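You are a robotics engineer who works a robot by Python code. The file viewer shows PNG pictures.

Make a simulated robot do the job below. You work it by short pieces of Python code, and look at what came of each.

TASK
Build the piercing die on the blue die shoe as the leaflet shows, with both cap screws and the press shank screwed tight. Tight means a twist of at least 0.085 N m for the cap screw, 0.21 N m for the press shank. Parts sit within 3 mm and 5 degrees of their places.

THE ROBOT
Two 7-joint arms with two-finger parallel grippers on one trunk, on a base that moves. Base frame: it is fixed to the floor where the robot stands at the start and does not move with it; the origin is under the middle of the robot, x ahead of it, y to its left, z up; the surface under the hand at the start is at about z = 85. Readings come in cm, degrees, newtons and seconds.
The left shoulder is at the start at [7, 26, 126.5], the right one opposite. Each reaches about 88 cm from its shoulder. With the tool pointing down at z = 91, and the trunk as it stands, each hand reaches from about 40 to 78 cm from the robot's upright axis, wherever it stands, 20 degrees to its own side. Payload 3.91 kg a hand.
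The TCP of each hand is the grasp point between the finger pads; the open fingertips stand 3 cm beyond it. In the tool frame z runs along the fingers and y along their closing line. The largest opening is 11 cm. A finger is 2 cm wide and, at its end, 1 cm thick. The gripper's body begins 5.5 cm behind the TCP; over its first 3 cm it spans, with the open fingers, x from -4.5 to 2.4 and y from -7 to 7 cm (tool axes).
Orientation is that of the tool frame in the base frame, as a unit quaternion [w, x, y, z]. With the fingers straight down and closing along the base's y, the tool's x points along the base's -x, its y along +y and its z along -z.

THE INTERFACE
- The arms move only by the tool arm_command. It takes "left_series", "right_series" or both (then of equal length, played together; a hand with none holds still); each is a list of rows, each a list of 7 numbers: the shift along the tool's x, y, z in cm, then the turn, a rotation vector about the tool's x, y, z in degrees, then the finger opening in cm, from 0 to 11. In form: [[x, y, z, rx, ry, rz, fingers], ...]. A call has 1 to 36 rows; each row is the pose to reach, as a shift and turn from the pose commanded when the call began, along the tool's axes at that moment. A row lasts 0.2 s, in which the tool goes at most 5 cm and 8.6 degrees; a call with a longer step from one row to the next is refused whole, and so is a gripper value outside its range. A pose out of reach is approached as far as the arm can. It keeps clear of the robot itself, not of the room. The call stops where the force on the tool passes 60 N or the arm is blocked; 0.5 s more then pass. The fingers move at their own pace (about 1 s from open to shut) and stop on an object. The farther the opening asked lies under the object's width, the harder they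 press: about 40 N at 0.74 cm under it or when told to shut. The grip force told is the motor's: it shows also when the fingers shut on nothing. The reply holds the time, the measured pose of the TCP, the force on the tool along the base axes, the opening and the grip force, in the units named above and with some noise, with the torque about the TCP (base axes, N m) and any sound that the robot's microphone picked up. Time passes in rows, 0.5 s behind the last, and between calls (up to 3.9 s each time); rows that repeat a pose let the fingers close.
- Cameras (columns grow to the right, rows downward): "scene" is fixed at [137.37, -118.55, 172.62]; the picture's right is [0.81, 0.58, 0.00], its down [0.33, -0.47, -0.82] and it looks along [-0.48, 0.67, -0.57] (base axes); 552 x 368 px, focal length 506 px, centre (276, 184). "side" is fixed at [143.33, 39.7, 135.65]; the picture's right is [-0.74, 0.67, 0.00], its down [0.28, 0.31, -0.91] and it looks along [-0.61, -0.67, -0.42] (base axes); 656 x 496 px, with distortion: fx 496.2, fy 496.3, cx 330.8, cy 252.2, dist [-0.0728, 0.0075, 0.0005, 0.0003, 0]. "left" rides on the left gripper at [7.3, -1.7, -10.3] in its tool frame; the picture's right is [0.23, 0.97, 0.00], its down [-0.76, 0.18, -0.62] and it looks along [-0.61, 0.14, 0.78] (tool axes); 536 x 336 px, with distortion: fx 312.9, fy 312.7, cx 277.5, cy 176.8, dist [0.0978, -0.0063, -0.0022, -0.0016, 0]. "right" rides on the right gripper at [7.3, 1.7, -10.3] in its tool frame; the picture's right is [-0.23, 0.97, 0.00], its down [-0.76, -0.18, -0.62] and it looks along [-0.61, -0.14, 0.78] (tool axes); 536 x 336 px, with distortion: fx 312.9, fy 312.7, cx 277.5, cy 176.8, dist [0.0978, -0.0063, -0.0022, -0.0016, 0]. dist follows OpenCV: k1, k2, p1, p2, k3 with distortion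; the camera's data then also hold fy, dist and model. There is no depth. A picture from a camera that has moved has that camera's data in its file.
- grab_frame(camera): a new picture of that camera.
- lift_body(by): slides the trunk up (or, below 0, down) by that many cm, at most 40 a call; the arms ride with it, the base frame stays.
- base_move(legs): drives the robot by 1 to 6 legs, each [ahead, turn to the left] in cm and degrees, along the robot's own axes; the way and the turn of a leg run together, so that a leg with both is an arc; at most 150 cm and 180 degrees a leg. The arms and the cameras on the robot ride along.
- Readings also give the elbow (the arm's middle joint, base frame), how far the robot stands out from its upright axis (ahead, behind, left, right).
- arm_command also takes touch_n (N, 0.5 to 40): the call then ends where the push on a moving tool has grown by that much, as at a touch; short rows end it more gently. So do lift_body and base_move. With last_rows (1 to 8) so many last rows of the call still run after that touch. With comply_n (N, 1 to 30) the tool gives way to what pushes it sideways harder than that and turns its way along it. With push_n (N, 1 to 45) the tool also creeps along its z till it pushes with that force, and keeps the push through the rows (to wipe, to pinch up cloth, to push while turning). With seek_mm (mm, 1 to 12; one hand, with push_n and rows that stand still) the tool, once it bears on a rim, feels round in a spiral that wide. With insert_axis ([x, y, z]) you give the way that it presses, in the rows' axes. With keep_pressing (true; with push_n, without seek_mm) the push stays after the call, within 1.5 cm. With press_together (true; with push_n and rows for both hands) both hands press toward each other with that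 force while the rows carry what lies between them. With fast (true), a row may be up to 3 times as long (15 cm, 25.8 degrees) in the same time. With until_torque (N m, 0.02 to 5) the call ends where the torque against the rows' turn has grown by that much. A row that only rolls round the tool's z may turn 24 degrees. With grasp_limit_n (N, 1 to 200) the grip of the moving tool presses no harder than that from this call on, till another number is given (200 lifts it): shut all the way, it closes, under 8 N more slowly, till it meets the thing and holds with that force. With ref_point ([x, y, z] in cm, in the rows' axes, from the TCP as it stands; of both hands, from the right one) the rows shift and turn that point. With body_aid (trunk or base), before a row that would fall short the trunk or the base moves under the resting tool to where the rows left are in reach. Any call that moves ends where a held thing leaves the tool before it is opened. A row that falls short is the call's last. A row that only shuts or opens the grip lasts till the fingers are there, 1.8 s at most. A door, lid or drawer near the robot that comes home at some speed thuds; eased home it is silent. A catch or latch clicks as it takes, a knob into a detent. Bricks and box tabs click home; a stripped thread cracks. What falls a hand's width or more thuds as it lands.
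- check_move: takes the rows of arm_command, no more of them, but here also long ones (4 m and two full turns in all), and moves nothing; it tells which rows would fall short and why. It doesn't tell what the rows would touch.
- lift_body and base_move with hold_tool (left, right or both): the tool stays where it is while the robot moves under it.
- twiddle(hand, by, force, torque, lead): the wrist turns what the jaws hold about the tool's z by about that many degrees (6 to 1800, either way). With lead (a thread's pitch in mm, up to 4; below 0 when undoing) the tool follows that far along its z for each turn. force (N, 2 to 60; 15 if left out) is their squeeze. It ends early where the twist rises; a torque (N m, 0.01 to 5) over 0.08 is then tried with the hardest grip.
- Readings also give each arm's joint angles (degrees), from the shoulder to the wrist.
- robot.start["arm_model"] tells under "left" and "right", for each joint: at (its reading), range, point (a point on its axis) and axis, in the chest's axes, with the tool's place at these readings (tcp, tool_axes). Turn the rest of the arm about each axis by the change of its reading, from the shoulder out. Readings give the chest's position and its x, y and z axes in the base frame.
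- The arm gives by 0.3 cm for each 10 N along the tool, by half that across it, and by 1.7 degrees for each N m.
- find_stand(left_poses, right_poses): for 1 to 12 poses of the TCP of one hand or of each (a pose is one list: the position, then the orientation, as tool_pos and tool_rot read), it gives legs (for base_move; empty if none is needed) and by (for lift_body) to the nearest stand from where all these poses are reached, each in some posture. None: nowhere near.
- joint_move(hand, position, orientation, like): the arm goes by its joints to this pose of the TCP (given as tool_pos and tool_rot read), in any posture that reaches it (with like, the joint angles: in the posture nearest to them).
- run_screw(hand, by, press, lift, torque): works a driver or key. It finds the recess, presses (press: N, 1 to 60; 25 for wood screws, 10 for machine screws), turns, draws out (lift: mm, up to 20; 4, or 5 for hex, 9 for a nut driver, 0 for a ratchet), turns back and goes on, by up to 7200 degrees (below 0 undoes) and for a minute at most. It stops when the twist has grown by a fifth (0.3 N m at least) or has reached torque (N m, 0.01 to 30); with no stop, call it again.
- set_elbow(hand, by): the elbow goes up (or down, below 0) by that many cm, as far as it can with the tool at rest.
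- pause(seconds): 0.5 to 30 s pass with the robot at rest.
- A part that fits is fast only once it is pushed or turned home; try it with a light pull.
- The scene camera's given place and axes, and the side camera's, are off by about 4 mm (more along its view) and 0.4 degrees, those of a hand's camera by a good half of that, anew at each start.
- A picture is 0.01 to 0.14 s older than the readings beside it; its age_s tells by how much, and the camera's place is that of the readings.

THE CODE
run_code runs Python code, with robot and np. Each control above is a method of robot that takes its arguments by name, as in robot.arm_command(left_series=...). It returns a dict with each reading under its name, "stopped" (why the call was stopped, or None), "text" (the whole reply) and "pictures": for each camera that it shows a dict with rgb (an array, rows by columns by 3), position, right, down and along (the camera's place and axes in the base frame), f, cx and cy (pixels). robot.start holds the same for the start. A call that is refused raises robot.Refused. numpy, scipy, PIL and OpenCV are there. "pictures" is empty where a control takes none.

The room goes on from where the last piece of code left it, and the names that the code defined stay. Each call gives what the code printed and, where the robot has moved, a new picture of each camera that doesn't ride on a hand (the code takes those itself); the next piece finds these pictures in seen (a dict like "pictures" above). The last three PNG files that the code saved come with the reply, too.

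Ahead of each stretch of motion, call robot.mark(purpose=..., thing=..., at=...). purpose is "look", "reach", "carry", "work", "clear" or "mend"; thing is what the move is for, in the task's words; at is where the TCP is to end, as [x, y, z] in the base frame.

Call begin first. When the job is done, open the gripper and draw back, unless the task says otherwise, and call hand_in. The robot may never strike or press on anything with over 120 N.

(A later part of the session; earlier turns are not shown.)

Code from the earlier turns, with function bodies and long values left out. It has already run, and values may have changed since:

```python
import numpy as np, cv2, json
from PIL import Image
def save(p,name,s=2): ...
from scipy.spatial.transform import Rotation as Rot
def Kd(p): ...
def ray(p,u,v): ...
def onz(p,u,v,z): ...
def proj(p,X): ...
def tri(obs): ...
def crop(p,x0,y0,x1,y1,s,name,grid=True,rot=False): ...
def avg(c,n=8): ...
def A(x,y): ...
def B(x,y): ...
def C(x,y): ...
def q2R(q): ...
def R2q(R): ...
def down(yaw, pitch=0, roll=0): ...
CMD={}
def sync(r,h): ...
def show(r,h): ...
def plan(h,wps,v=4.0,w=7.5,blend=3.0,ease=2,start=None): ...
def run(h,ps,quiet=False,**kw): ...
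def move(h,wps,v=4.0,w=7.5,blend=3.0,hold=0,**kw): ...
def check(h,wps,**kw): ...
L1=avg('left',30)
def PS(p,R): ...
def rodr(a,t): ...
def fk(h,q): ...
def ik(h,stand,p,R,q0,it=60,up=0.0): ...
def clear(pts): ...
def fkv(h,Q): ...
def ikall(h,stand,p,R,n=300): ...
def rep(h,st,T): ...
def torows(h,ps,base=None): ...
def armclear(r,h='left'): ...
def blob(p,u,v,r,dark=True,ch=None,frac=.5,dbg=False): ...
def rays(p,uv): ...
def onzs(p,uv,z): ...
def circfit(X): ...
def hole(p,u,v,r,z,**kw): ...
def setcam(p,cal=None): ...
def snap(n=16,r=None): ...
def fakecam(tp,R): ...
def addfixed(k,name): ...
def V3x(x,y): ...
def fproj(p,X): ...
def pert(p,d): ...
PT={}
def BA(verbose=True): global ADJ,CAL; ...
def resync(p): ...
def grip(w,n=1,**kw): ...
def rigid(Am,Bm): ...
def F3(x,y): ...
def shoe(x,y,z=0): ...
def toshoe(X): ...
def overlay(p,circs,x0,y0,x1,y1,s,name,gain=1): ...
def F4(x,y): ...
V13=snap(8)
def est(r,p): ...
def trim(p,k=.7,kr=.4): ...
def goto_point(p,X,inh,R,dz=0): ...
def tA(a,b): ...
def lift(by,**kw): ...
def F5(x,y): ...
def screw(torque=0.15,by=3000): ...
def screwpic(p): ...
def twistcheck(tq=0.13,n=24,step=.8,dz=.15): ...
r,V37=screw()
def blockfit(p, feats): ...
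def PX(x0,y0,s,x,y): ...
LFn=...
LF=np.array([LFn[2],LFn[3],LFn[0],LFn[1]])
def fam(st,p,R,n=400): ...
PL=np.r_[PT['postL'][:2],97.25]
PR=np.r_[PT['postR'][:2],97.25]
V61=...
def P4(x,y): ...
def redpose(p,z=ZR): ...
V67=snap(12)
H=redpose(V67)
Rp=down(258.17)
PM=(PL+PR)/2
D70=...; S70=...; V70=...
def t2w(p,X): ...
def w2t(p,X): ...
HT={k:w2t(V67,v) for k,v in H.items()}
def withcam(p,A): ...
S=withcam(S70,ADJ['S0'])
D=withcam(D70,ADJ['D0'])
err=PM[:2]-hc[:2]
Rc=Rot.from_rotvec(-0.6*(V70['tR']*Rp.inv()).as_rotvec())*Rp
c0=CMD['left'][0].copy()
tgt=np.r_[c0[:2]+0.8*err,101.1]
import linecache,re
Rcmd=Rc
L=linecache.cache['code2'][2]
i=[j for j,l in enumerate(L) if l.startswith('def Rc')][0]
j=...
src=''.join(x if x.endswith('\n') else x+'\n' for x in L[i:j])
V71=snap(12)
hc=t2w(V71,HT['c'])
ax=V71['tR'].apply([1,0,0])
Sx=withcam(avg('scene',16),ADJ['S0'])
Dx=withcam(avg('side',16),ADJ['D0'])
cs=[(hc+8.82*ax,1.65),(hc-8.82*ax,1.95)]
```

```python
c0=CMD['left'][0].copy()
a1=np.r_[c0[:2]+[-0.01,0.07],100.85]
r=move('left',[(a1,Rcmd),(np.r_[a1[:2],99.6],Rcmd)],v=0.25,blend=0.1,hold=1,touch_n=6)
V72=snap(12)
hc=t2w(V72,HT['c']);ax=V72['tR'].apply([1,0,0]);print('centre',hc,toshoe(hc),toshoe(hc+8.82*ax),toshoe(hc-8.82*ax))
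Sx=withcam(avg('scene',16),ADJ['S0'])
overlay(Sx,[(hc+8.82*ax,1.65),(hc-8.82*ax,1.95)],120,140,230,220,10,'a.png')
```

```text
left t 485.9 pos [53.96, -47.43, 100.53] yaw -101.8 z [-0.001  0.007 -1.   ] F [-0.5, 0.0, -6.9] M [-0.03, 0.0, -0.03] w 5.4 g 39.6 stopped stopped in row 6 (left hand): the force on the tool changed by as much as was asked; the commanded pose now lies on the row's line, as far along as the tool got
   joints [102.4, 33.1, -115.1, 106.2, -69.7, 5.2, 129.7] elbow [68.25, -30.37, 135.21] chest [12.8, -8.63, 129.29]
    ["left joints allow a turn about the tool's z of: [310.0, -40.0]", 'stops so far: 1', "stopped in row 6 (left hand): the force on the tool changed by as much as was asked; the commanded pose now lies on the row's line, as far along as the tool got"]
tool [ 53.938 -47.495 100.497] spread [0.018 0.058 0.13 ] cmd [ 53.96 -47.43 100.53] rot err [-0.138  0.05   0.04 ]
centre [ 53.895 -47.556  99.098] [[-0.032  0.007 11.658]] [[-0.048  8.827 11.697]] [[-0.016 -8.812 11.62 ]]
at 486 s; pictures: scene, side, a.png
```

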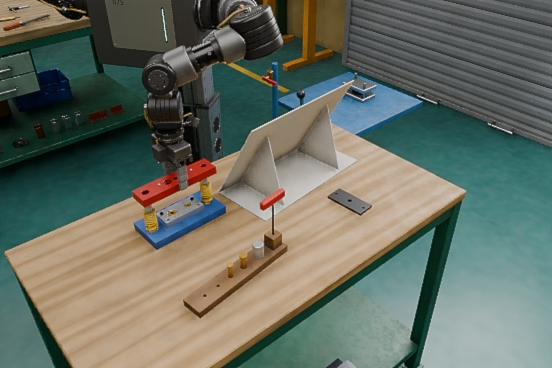

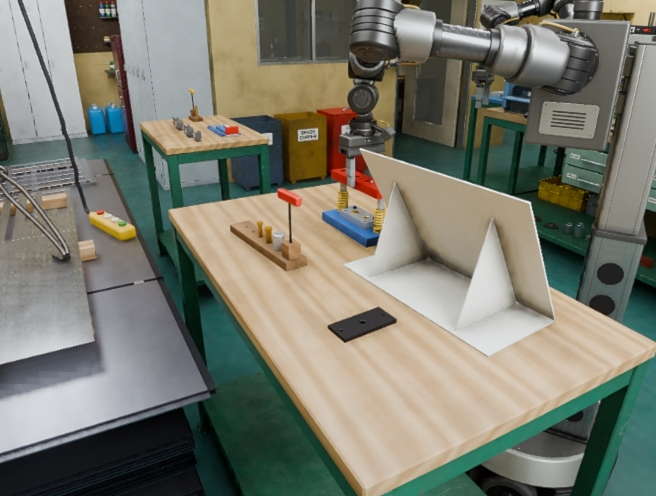

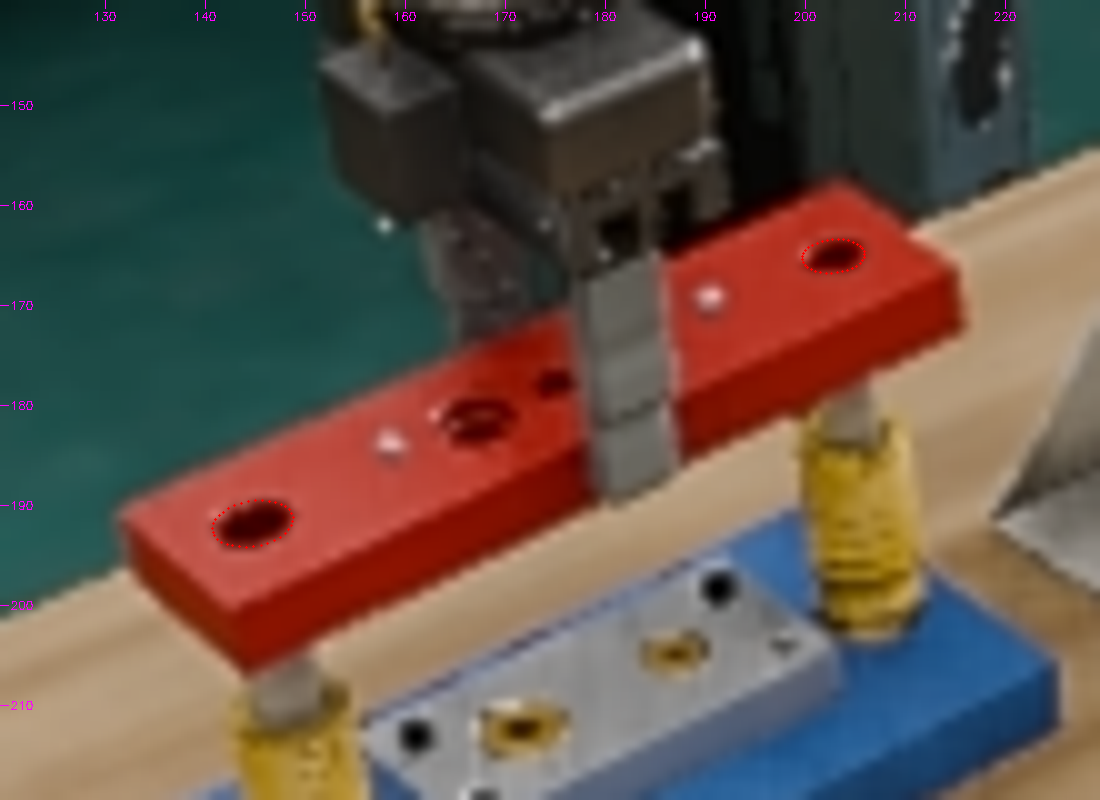

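```python
for k,(u,v,r_) in dict(c=(276.7,148.6,16),cbL=(289.7,99.5,26),cbR=(265.8,188.6,26)).items():
    print(k,[np.round(hole(V,u,v,r_,V['tp'][2]-1.4,dark=True,ch=0)[0],1) for V in (V70,V72)])
resync(V72)
c0=CMD['left'][0].copy();R0_=CMD['left'][1]
r=move('left',[(c0+[0.01,-0.04,-1.0],R0_)],v=0.2,hold=1,touch_n=7)
V73=snap(12)
hc=t2w(V73,HT['c']);ax=V73['tR'].apply([1,0,0]);print('centre',hc,toshoe(hc),toshoe(hc+8.82*ax),toshoe(hc-8.82*ax))
Sx=withcam(avg('scene',16),ADJ['S0'])
overlay(Sx,[(hc+8.82*ax,1.65),(hc-8.82*ax,1.95)],120,140,230,220,10,'a.png')
```

```text
Traceback (most recent call last):
  File "code103", line 2, in <module>
    print(k,[np.round(hole(V,u,v,r_,V['tp'][2]-1.4,dark=True,ch=0)[0],1) for V in (V70,V72)])
                      ~~~~^^^^^^^^^^^^^^^^^^^^^^^^^^^^^^^^^^^^^^^^
  File "code15", line 27, in hole
    c,rad,sd=circfit(onzs(p,blob(p,u,v,r,**kw),z));px=proj(p,[*c,z])[0]
                            ~~~~^^^^^^^^^^^^^^
  File "code15", line 6, in blob
    a=np.asarray(p['rgb'],np.float32); g=a.mean(2) if ch is None else (a@np.array(ch,np.float32))
                                                                       ~^~~~~~~~~~~~~~~~~~~~~~~~
ValueError: matmul: Input operand 1 does not have enough dimensions (has 0, gufunc core with signature (n?,k),(k,m?)->(n?,m?) requires 1)
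at 486 s; pictures: none, as the robot has not moved
```

```python
def shiftof(A_,B_,x0,y0,x1,y1):
    a=np.asarray(A_['rgb'],np.float32)[y0:y1,x0:x1,0].copy();b=np.asarray(B_['rgb'],np.float32)[y0:y1,x0:x1,0].copy()
    w=np.eye(2,3,dtype=np.float32)
    cc,w=cv2.findTransformECC(a,b,w,cv2.MOTION_TRANSLATION,(3,100,1e-6),None,1)
    return np.round(w[:,2],2),round(cc,3)
for box in [(290,22,326,60),(262,130,292,166),(240,165,292,208)]:
    print(box,shiftof(V70,V72,*box))
sl=max(np.abs(shiftof(V70,V72,*box)[0]).max() for box in [(290,22,326,60),(262,130,292,166)])
if sl<1.5:
    resync(V72)
    c0=CMD['left'][0].copy();R0_=CMD['left'][1]
    r=move('left',[(c0+[0.01,-0.04,-1.0],R0_)],v=0.2,hold=1,touch_n=7)
    V73=snap(12)
    hc=t2w(V73,HT['c']);ax=V73['tR'].apply([1,0,0]);print('centre',hc,toshoe(hc),toshoe(hc+8.82*ax),toshoe(hc-8.82*ax))
    Sx=withcam(avg('scene',16),ADJ['S0'])
    overlay(Sx,[(hc+8.82*ax,1.65),(hc-8.82*ax,1.95)],120,140,230,220,10,'a.png')
```

```text
(290, 22, 326, 60) (array([0.01, 0.02], dtype=float32), 0.989)
(262, 130, 292, 166) (array([0.04, 0.06], dtype=float32), 0.999)
(240, 165, 292, 208) (array([-0.04, -0.07], dtype=float32), 0.997)
left t 487.9 pos [53.86, -47.4, 99.52] yaw -101.8 z [-0.001  0.002 -1.   ] F [-1.5, 0.6, -6.2] M [0.07, 0.11, 0.08] w 5.4 g 40.5 stopped None
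   joints [101.2, 33.1, -115.3, 106.0, -69.1, 3.8, 129.6] elbow [68.41, -30.23, 134.47] chest [12.78, -8.62, 129.29]
    ["left joints allow a turn about the tool's z of: [310.0, -40.0]", 'stops so far: 1']
tool [ 53.878 -47.442  99.542] spread [0.028 0.038 0.082] cmd [ 53.948 -47.535  99.497] rot err [-0.265 -0.102  0.036]
centre [ 53.838 -47.51   98.143] [[-0.098  0.041 10.703]] [[-0.119  8.861 10.705]] [[-0.076 -8.779 10.702]]
at 488 s; pictures: scene, side, a.png
```

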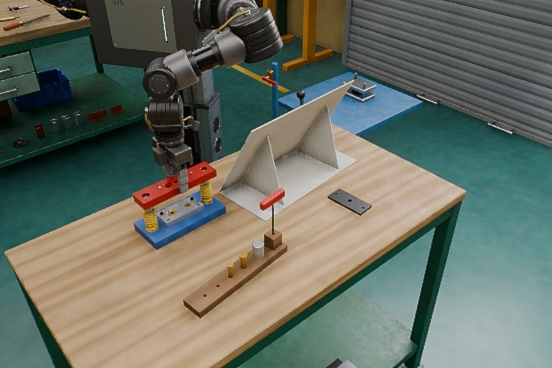

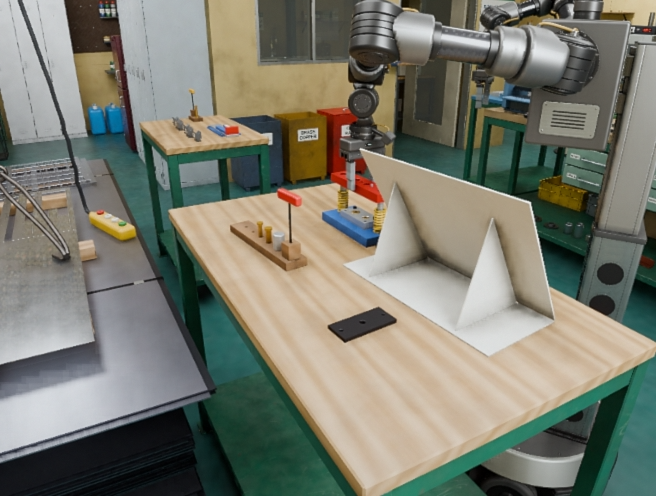

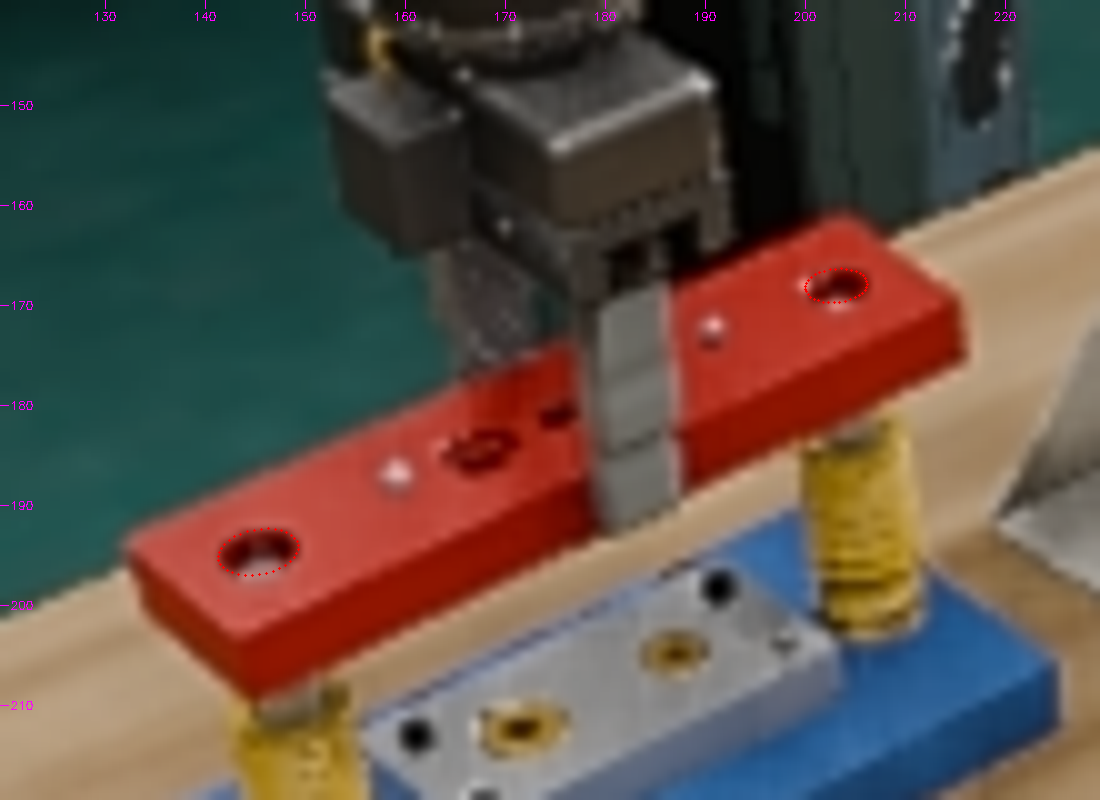

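```python
c0=CMD['left'][0].copy();R0_=CMD['left'][1]
r=move('left',[(c0+[-0.04,0.03,-0.6],R0_),(np.r_[c0[:2]+[-0.04,0.03],96.3],R0_)],v=0.35,blend=0.2,hold=1,touch_n=7)
V74=snap(12)
hc=t2w(V74,HT['c']);ax=V74['tR'].apply([1,0,0]);print('centre',hc,toshoe(hc),toshoe(hc+8.82*ax),toshoe(hc-8.82*ax))
for box in [(290,22,326,60),(262,130,292,166)]: print(shiftof(V70,V74,*box))
Sx=withcam(avg('scene',16),ADJ['S0']);Dx=withcam(avg('side',16),ADJ['D0'])
cs=[(hc+8.82*ax,1.65),(hc-8.82*ax,1.95)]
overlay(Sx,cs,120,150,230,240,10,'a.png')
overlay(Dx,cs,315,160,400,240,10,'b.png')
```

```text
left t 490.7 pos [53.99, -47.5, 96.96] yaw -101.8 z [-0.003  0.    -1.   ] F [-1.8, -2.0, -5.9] M [0.03, 0.05, 0.03] w 5.4 g 39.8 stopped stopped in row 12 (left hand): the force on the tool changed by as much as was asked; the commanded pose now lies on the row's line, as far along as the tool got
   joints [97.9, 32.8, -115.8, 104.5, -67.6, 1.1, 128.4] elbow [68.15, -30.89, 132.25] chest [12.76, -8.64, 129.28]
    ["left joints allow a turn about the tool's z of: [300.0, -40.0]", 'stops so far: 1', "stopped in row 12 (left hand): the force on the tool changed by as much as was asked; the commanded pose now lies on the row's line, as far along as the tool got"]
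tool [ 53.971 -47.399  96.914] spread [0.036 0.075 0.073] cmd [ 53.99 -47.5   96.96] rot err [-0.044 -0.169  0.051]
centre [ 53.93  -47.467  95.515] [[-0.016  0.102  8.075]] [[-0.033  8.922  8.071]] [[ 0.002 -8.718  8.079]]
(array([ 0.13, -0.05], dtype=float32), 0.902)
(array([ 0.1 , -0.02], dtype=float32), 0.997)
at 491 s; pictures: scene, side, a.png, b.png
```

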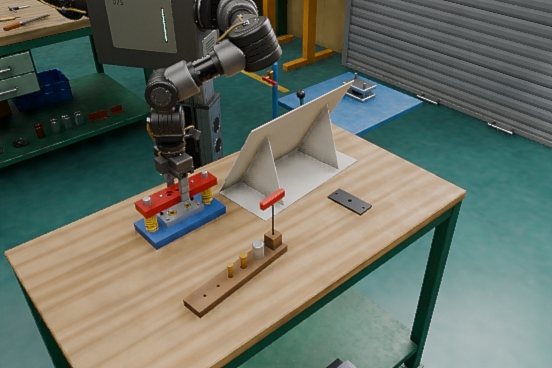

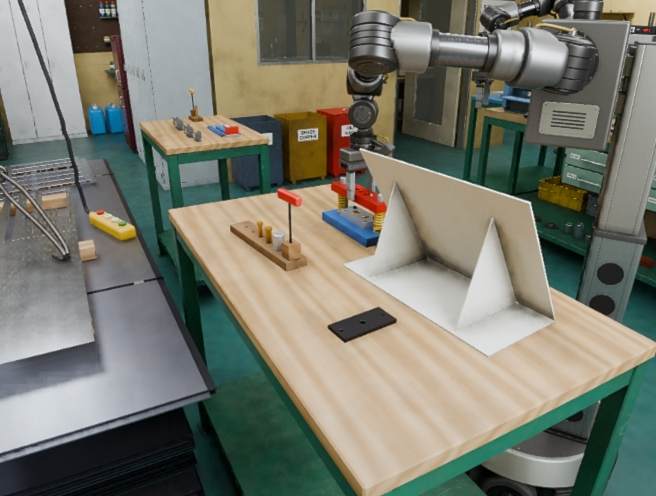

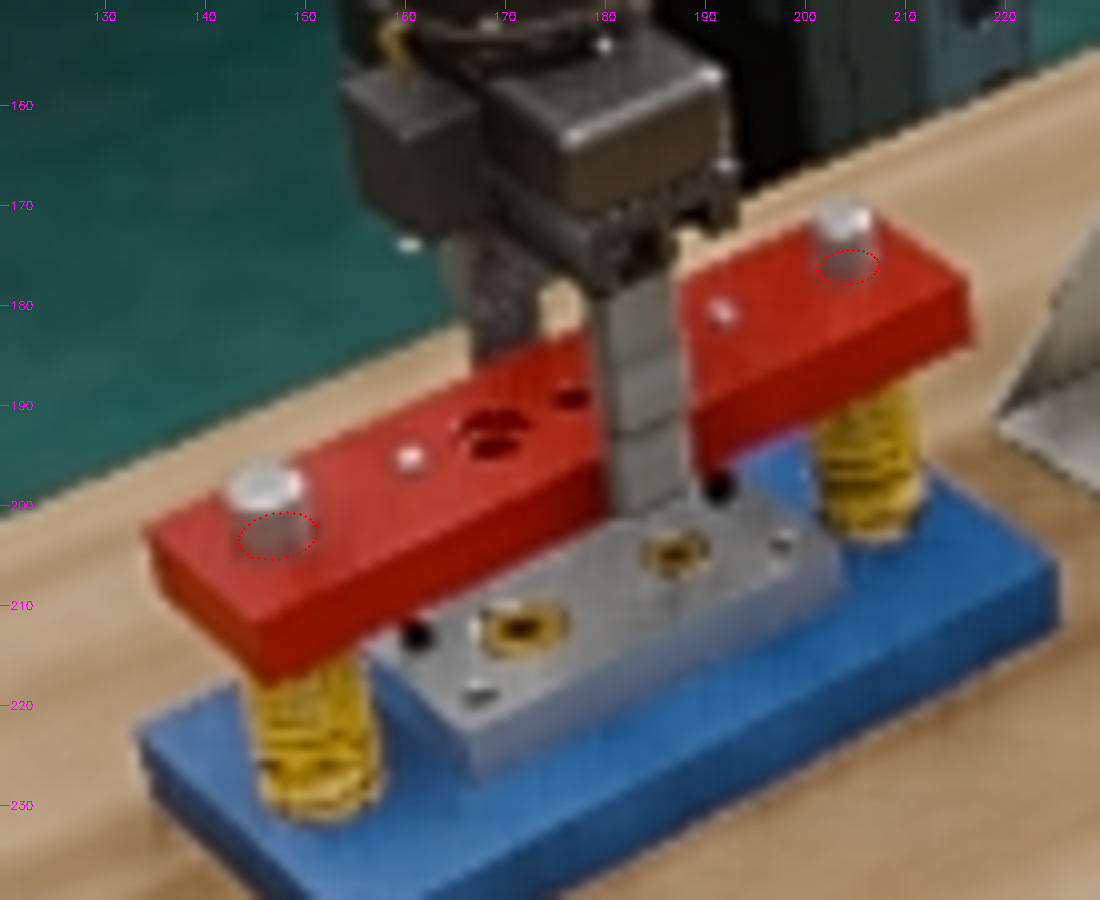

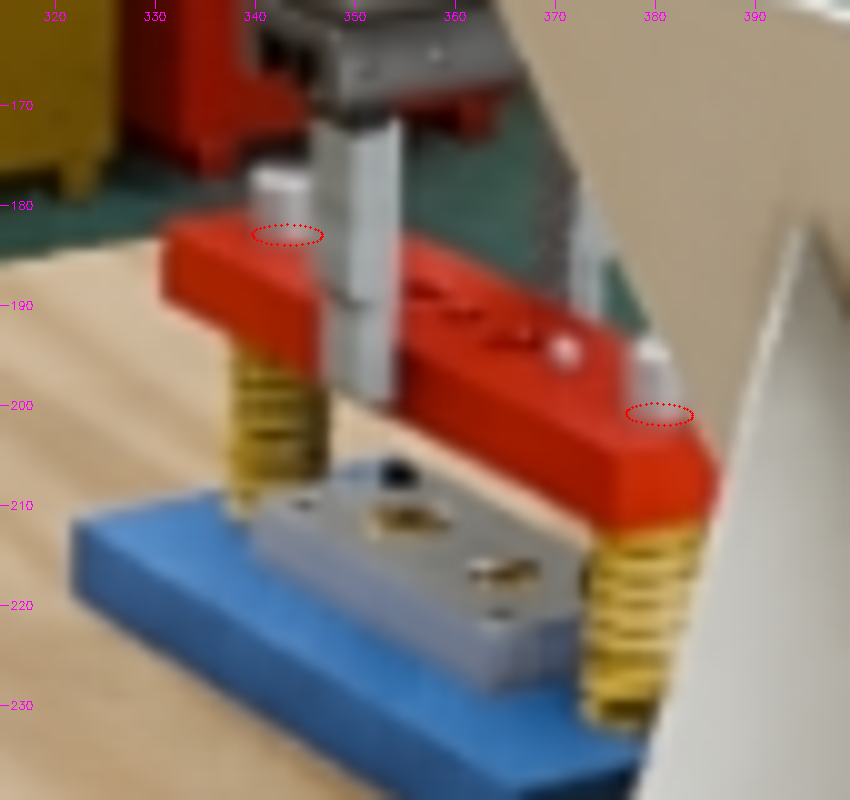

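```python
Vs={k:v for k,v in globals().items() if re.fullmatch(r'V\d+\w?',k) and isinstance(v,dict) and 'tp' in v}
res=[]
for k,v in Vs.items():
    X=(PT['pS']+PT['pL'])/2-[0,0,2]
    d=X-np.array(v['position'])
    if d@np.array(v['along'])<3: continue
    q=proj(v,X)[0]
    if 20<q[0]<516 and 15<q[1]<230: res.append((round(np.linalg.norm(d),1),k,np.round(q),np.round(v['position'],1)))
for x in sorted(res,key=lambda x:x[0]): print(x)
crop(Sx,215,180,300,290,9,'a.png');crop(Dx,245,180,315,275,10,'b.png')
```

```text
(np.float64(22.5), 'V62', array([ 37., 201.]), array([ 67.4, -68.1, 102.1]))
(np.float64(25.1), 'V13', array([410.,  38.]), array([ 71.1, -48.5, 111.4]))
(np.float64(25.2), 'V14', array([405.,  39.]), array([ 71.3, -48.4, 111.4]))
(np.float64(26.2), 'V61', array([ 92., 147.]), array([ 67.7, -68.2, 107.9]))
(np.float64(30.3), 'V27', array([245., 191.]), array([ 80.2, -35.1, 111.5]))
(np.float64(30.4), 'V28', array([246., 190.]), array([ 80.2, -35. , 111.5]))
(np.float64(30.5), 'V39', array([245., 191.]), array([ 80.3, -34.8, 111.5]))
(np.float64(31.9), 'V8', array([500., 132.]), array([ 61.7, -41.8, 111.3]))
(np.float64(34.8), 'V38', array([250., 159.]), array([ 80.1, -34.8, 117. ]))
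(np.float64(35.4), 'V26', array([250., 152.]), array([ 80.1, -35. , 117.9]))
(np.float64(36.4), 'V29', array([251., 148.]), array([ 80.1, -34.8, 119. ]))
(np.float64(41.5), 'V33', array([ 36., 192.]), array([ 47.1, -58.4, 114. ]))
at 491 s; pictures: a.png, b.png
```

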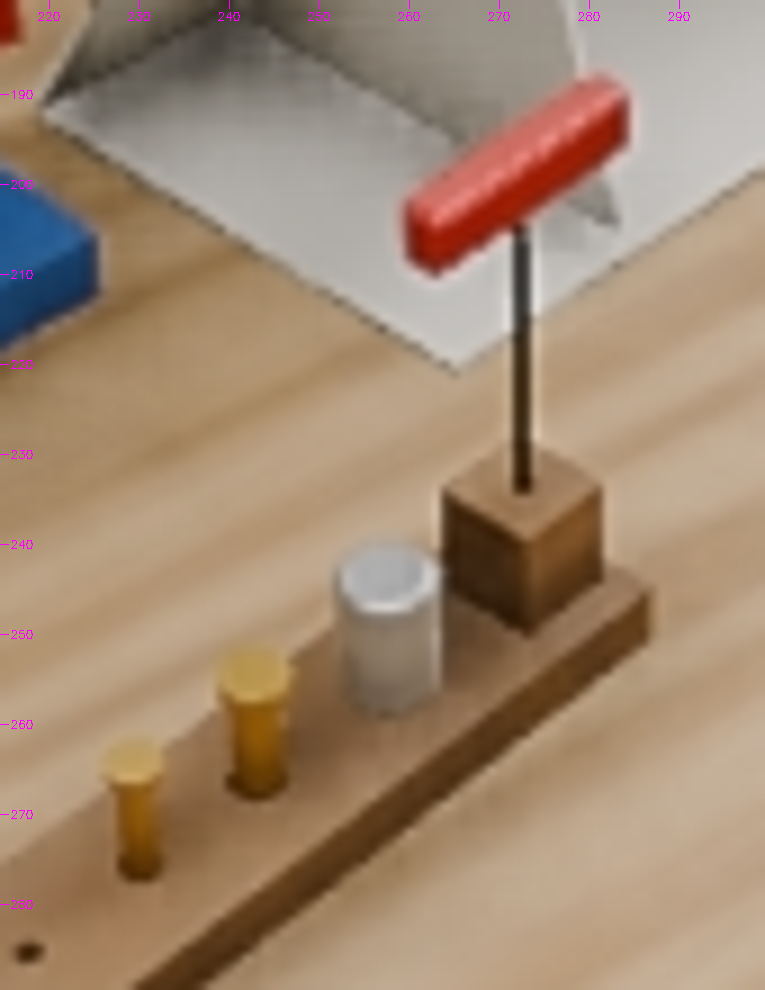

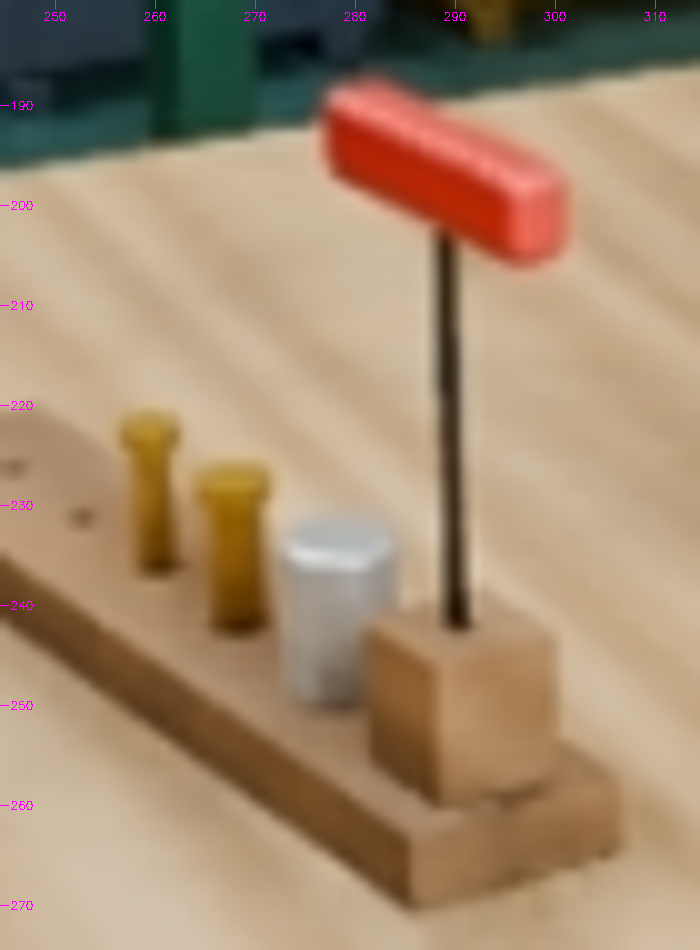

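```python
crop(V61,0,60,170,210,6,'a.png');crop(V13,270,0,480,120,6,'b.png')
def box(c,yaw,hx,hy,z0,z1):
    R=rodr([0,0,1],np.radians(yaw));return np.array([np.r_[c[:2],0]+R@np.array([a*hx,b*hy,z]) for a in(-1,1) for b in(-1,1) for z in(z0,z1)])
B_=box(np.array([81.2,-42.55]),84,4.0,0.9,100.1,102.0)
print(np.round(fproj(Sx,B_),1));print(np.round(fproj(Dx,B_),1))
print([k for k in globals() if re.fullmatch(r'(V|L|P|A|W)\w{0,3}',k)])
```

```text
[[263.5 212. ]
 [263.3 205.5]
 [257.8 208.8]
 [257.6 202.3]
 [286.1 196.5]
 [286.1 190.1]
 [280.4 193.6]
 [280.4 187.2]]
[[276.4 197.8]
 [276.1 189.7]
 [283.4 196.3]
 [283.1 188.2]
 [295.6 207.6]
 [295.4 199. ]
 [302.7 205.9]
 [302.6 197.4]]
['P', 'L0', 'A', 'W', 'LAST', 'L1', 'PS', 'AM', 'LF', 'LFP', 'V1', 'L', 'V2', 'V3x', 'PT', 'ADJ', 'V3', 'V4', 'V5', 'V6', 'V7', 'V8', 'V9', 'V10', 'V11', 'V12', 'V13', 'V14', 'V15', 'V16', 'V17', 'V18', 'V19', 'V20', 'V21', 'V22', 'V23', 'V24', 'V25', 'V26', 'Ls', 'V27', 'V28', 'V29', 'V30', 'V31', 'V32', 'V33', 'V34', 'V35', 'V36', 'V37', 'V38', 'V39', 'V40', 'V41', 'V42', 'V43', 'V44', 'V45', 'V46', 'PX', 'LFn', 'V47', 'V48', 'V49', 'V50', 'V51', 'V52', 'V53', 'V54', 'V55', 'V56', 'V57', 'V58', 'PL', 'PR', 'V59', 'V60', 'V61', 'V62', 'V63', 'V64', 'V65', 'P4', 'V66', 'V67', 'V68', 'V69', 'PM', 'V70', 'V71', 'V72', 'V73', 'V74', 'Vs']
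at 491 s; pictures: a.png, b.png
```

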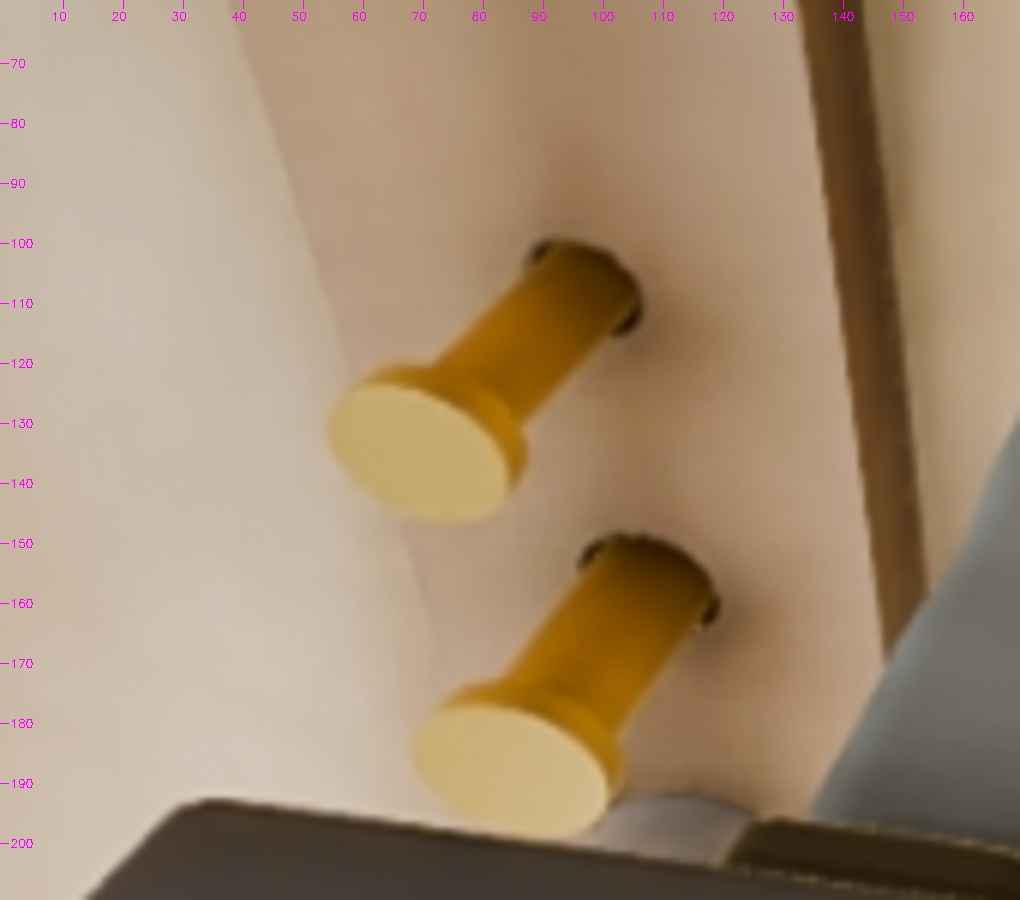

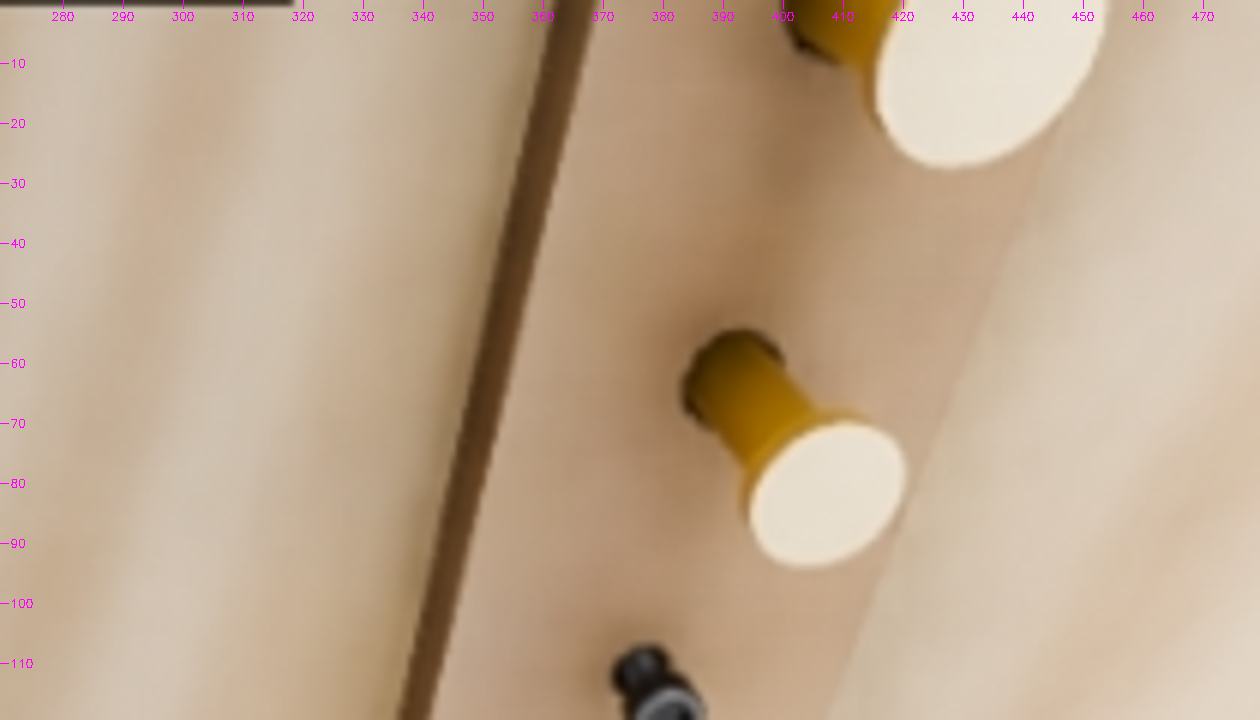

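```python
for k in ['LF','LFn','LFP']:
    v=globals()[k];print(k,type(v),(np.shape(v['rgb']) if isinstance(v,dict) and 'rgb' in v else (v.keys() if isinstance(v,dict) else np.shape(v))))
def sv(v,name,s=2):
    a=np.clip(np.asarray(v['rgb'] if isinstance(v,dict) else v,float),0,255).astype(np.uint8)
    Image.fromarray(a).resize((int(a.shape[1]*s),int(a.shape[0]*s)),Image.BICUBIC).save(name)
sv(LF,'a.png',3)
try: sv(LFn,'b.png',3)
except Exception as e: print(e)
```

```text
LF <class 'numpy.ndarray'> (4, 3)
LFn <class 'list'> (4, 3)
LFP <class 'numpy.ndarray'> (600, 3)
at 491 s; pictures: a.png, b.png
```

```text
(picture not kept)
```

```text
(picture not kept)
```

```python
Pics={k:v for k,v in globals().items() if isinstance(v,dict) and 'rgb' in v and 'position' in v}
cen=np.mean(LFn,0);out=[]
for k,v in Pics.items():
    d=cen-np.array(v['position'])
    if v['position'][0]<60 and d@np.array(v['along'])>0.8*np.linalg.norm(d): out.append((round(np.linalg.norm(d),1),k))
print(sorted(out))
for (d,k),n in zip(sorted(out)[:2],['a.png','b.png']): sv(Pics[k],n,3)
```

```text
[(np.float64(26.5), 'V47'), (np.float64(40.1), 'V59'), (np.float64(43.1), 'V37'), (np.float64(44.0), 'fake'), (np.float64(44.3), 'V34'), (np.float64(44.4), 'L1'), (np.float64(46.1), 'L0'), (np.float64(52.1), 'V33'), (np.float64(53.0), 'V1')]
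at 491 s; pictures: a.png, b.png
```

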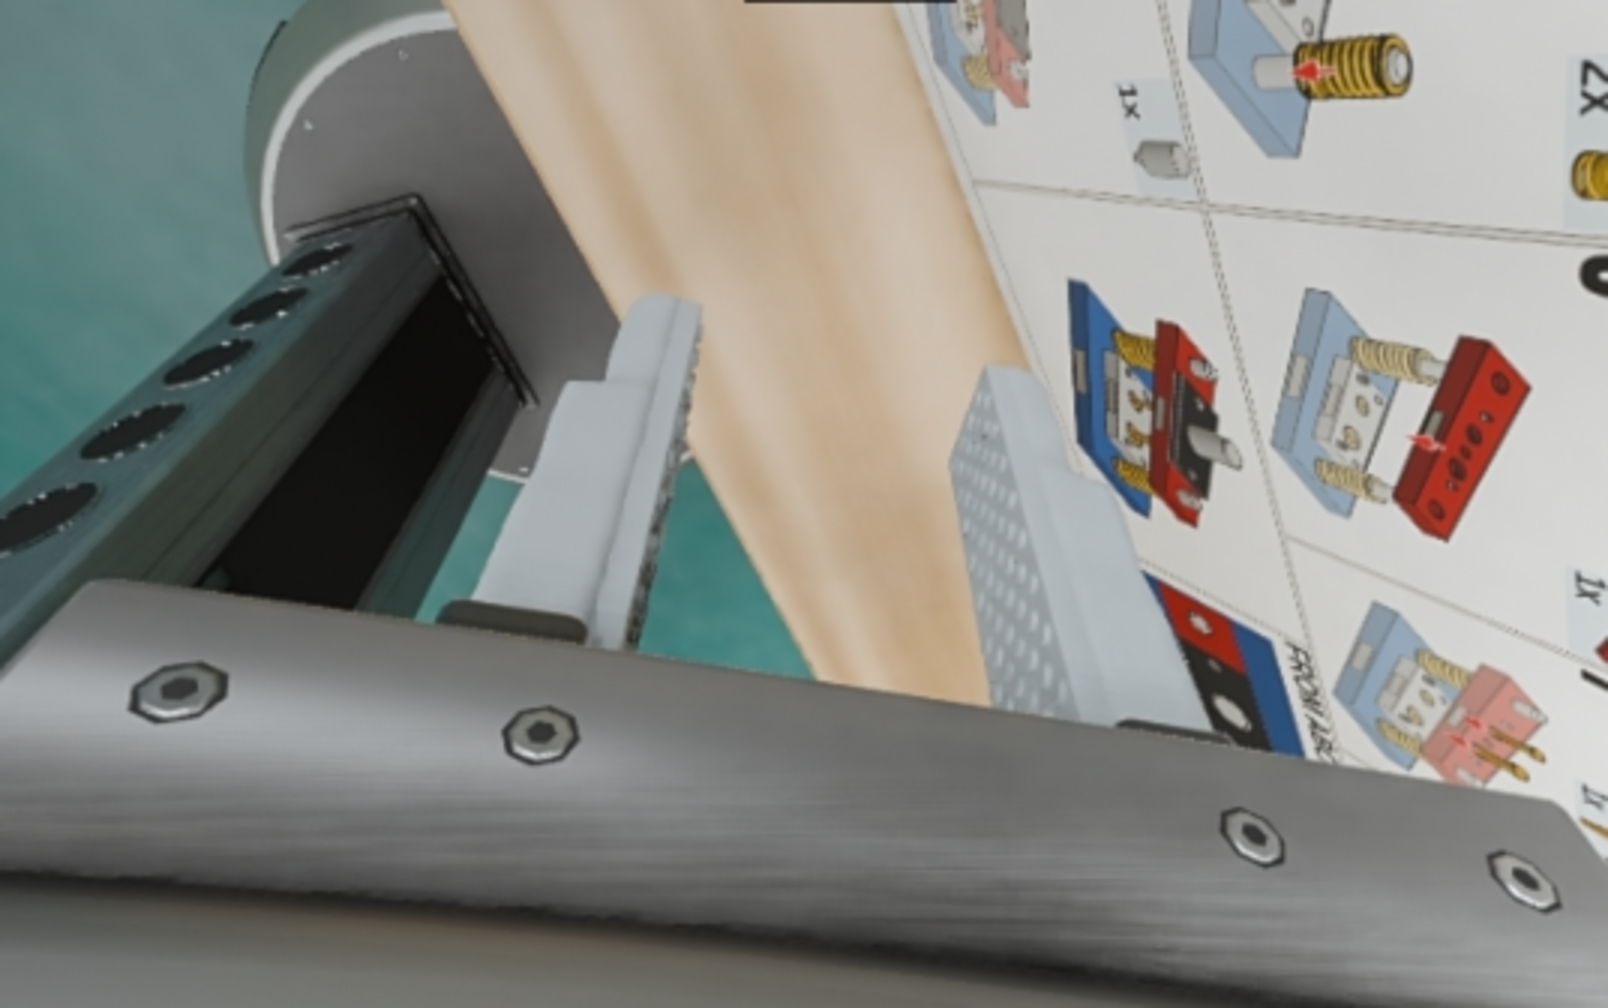

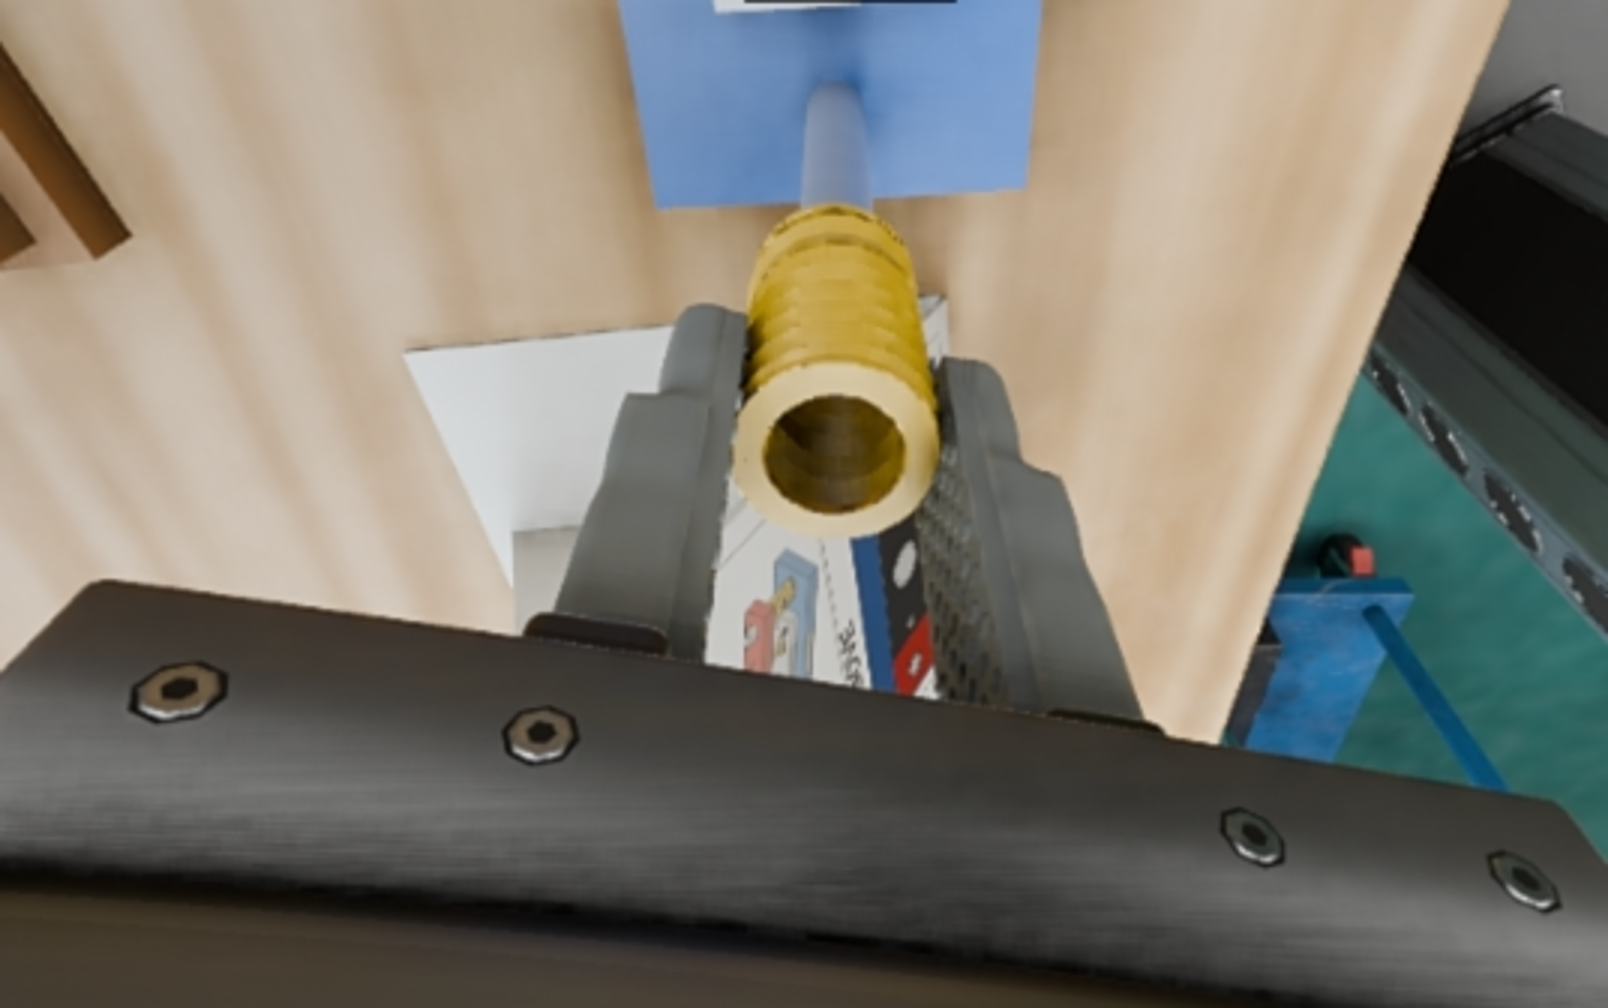

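```python
Q=np.array(LFn,float);print(Q)
def rect(v,W_=1400,H_=1000):
    # corners: bottom-left, bottom-right, top-left, top-right as seen by reader
    idx=np.argsort(Q[:,2]);bot=Q[idx[:2]];top=Q[idx[2:]]
    BL,BR=bot[np.argsort(-bot[:,1])];TL,TR=top[np.argsort(-top[:,1])]
    s,t=np.meshgrid(np.linspace(-.03,1.03,W_),np.linspace(-.03,1.03,H_))
    X=(TL[None,None]*(1-s[...,None])+TR*s[...,None])*(1-t[...,None])+(BL*(1-s[...,None])+BR*s[...,None])*t[...,None]
    q=proj(v,X.reshape(-1,3)).reshape(H_,W_,2).astype(np.float32)
    return cv2.remap(np.clip(np.asarray(v['rgb'],float),0,255).astype(np.uint8),q[...,0],q[...,1],cv2.INTER_CUBIC)
Image.fromarray(rect(L1)).save('a.png');Image.fromarray(rect(V37)).save('b.png')
```

```text
[[ 68.511 -33.847 111.298]
 [ 74.196   8.377 111.227]
 [ 53.541 -31.341  85.1  ]
 [ 59.519   9.942  85.1  ]]
at 491 s; pictures: a.png, b.png
```

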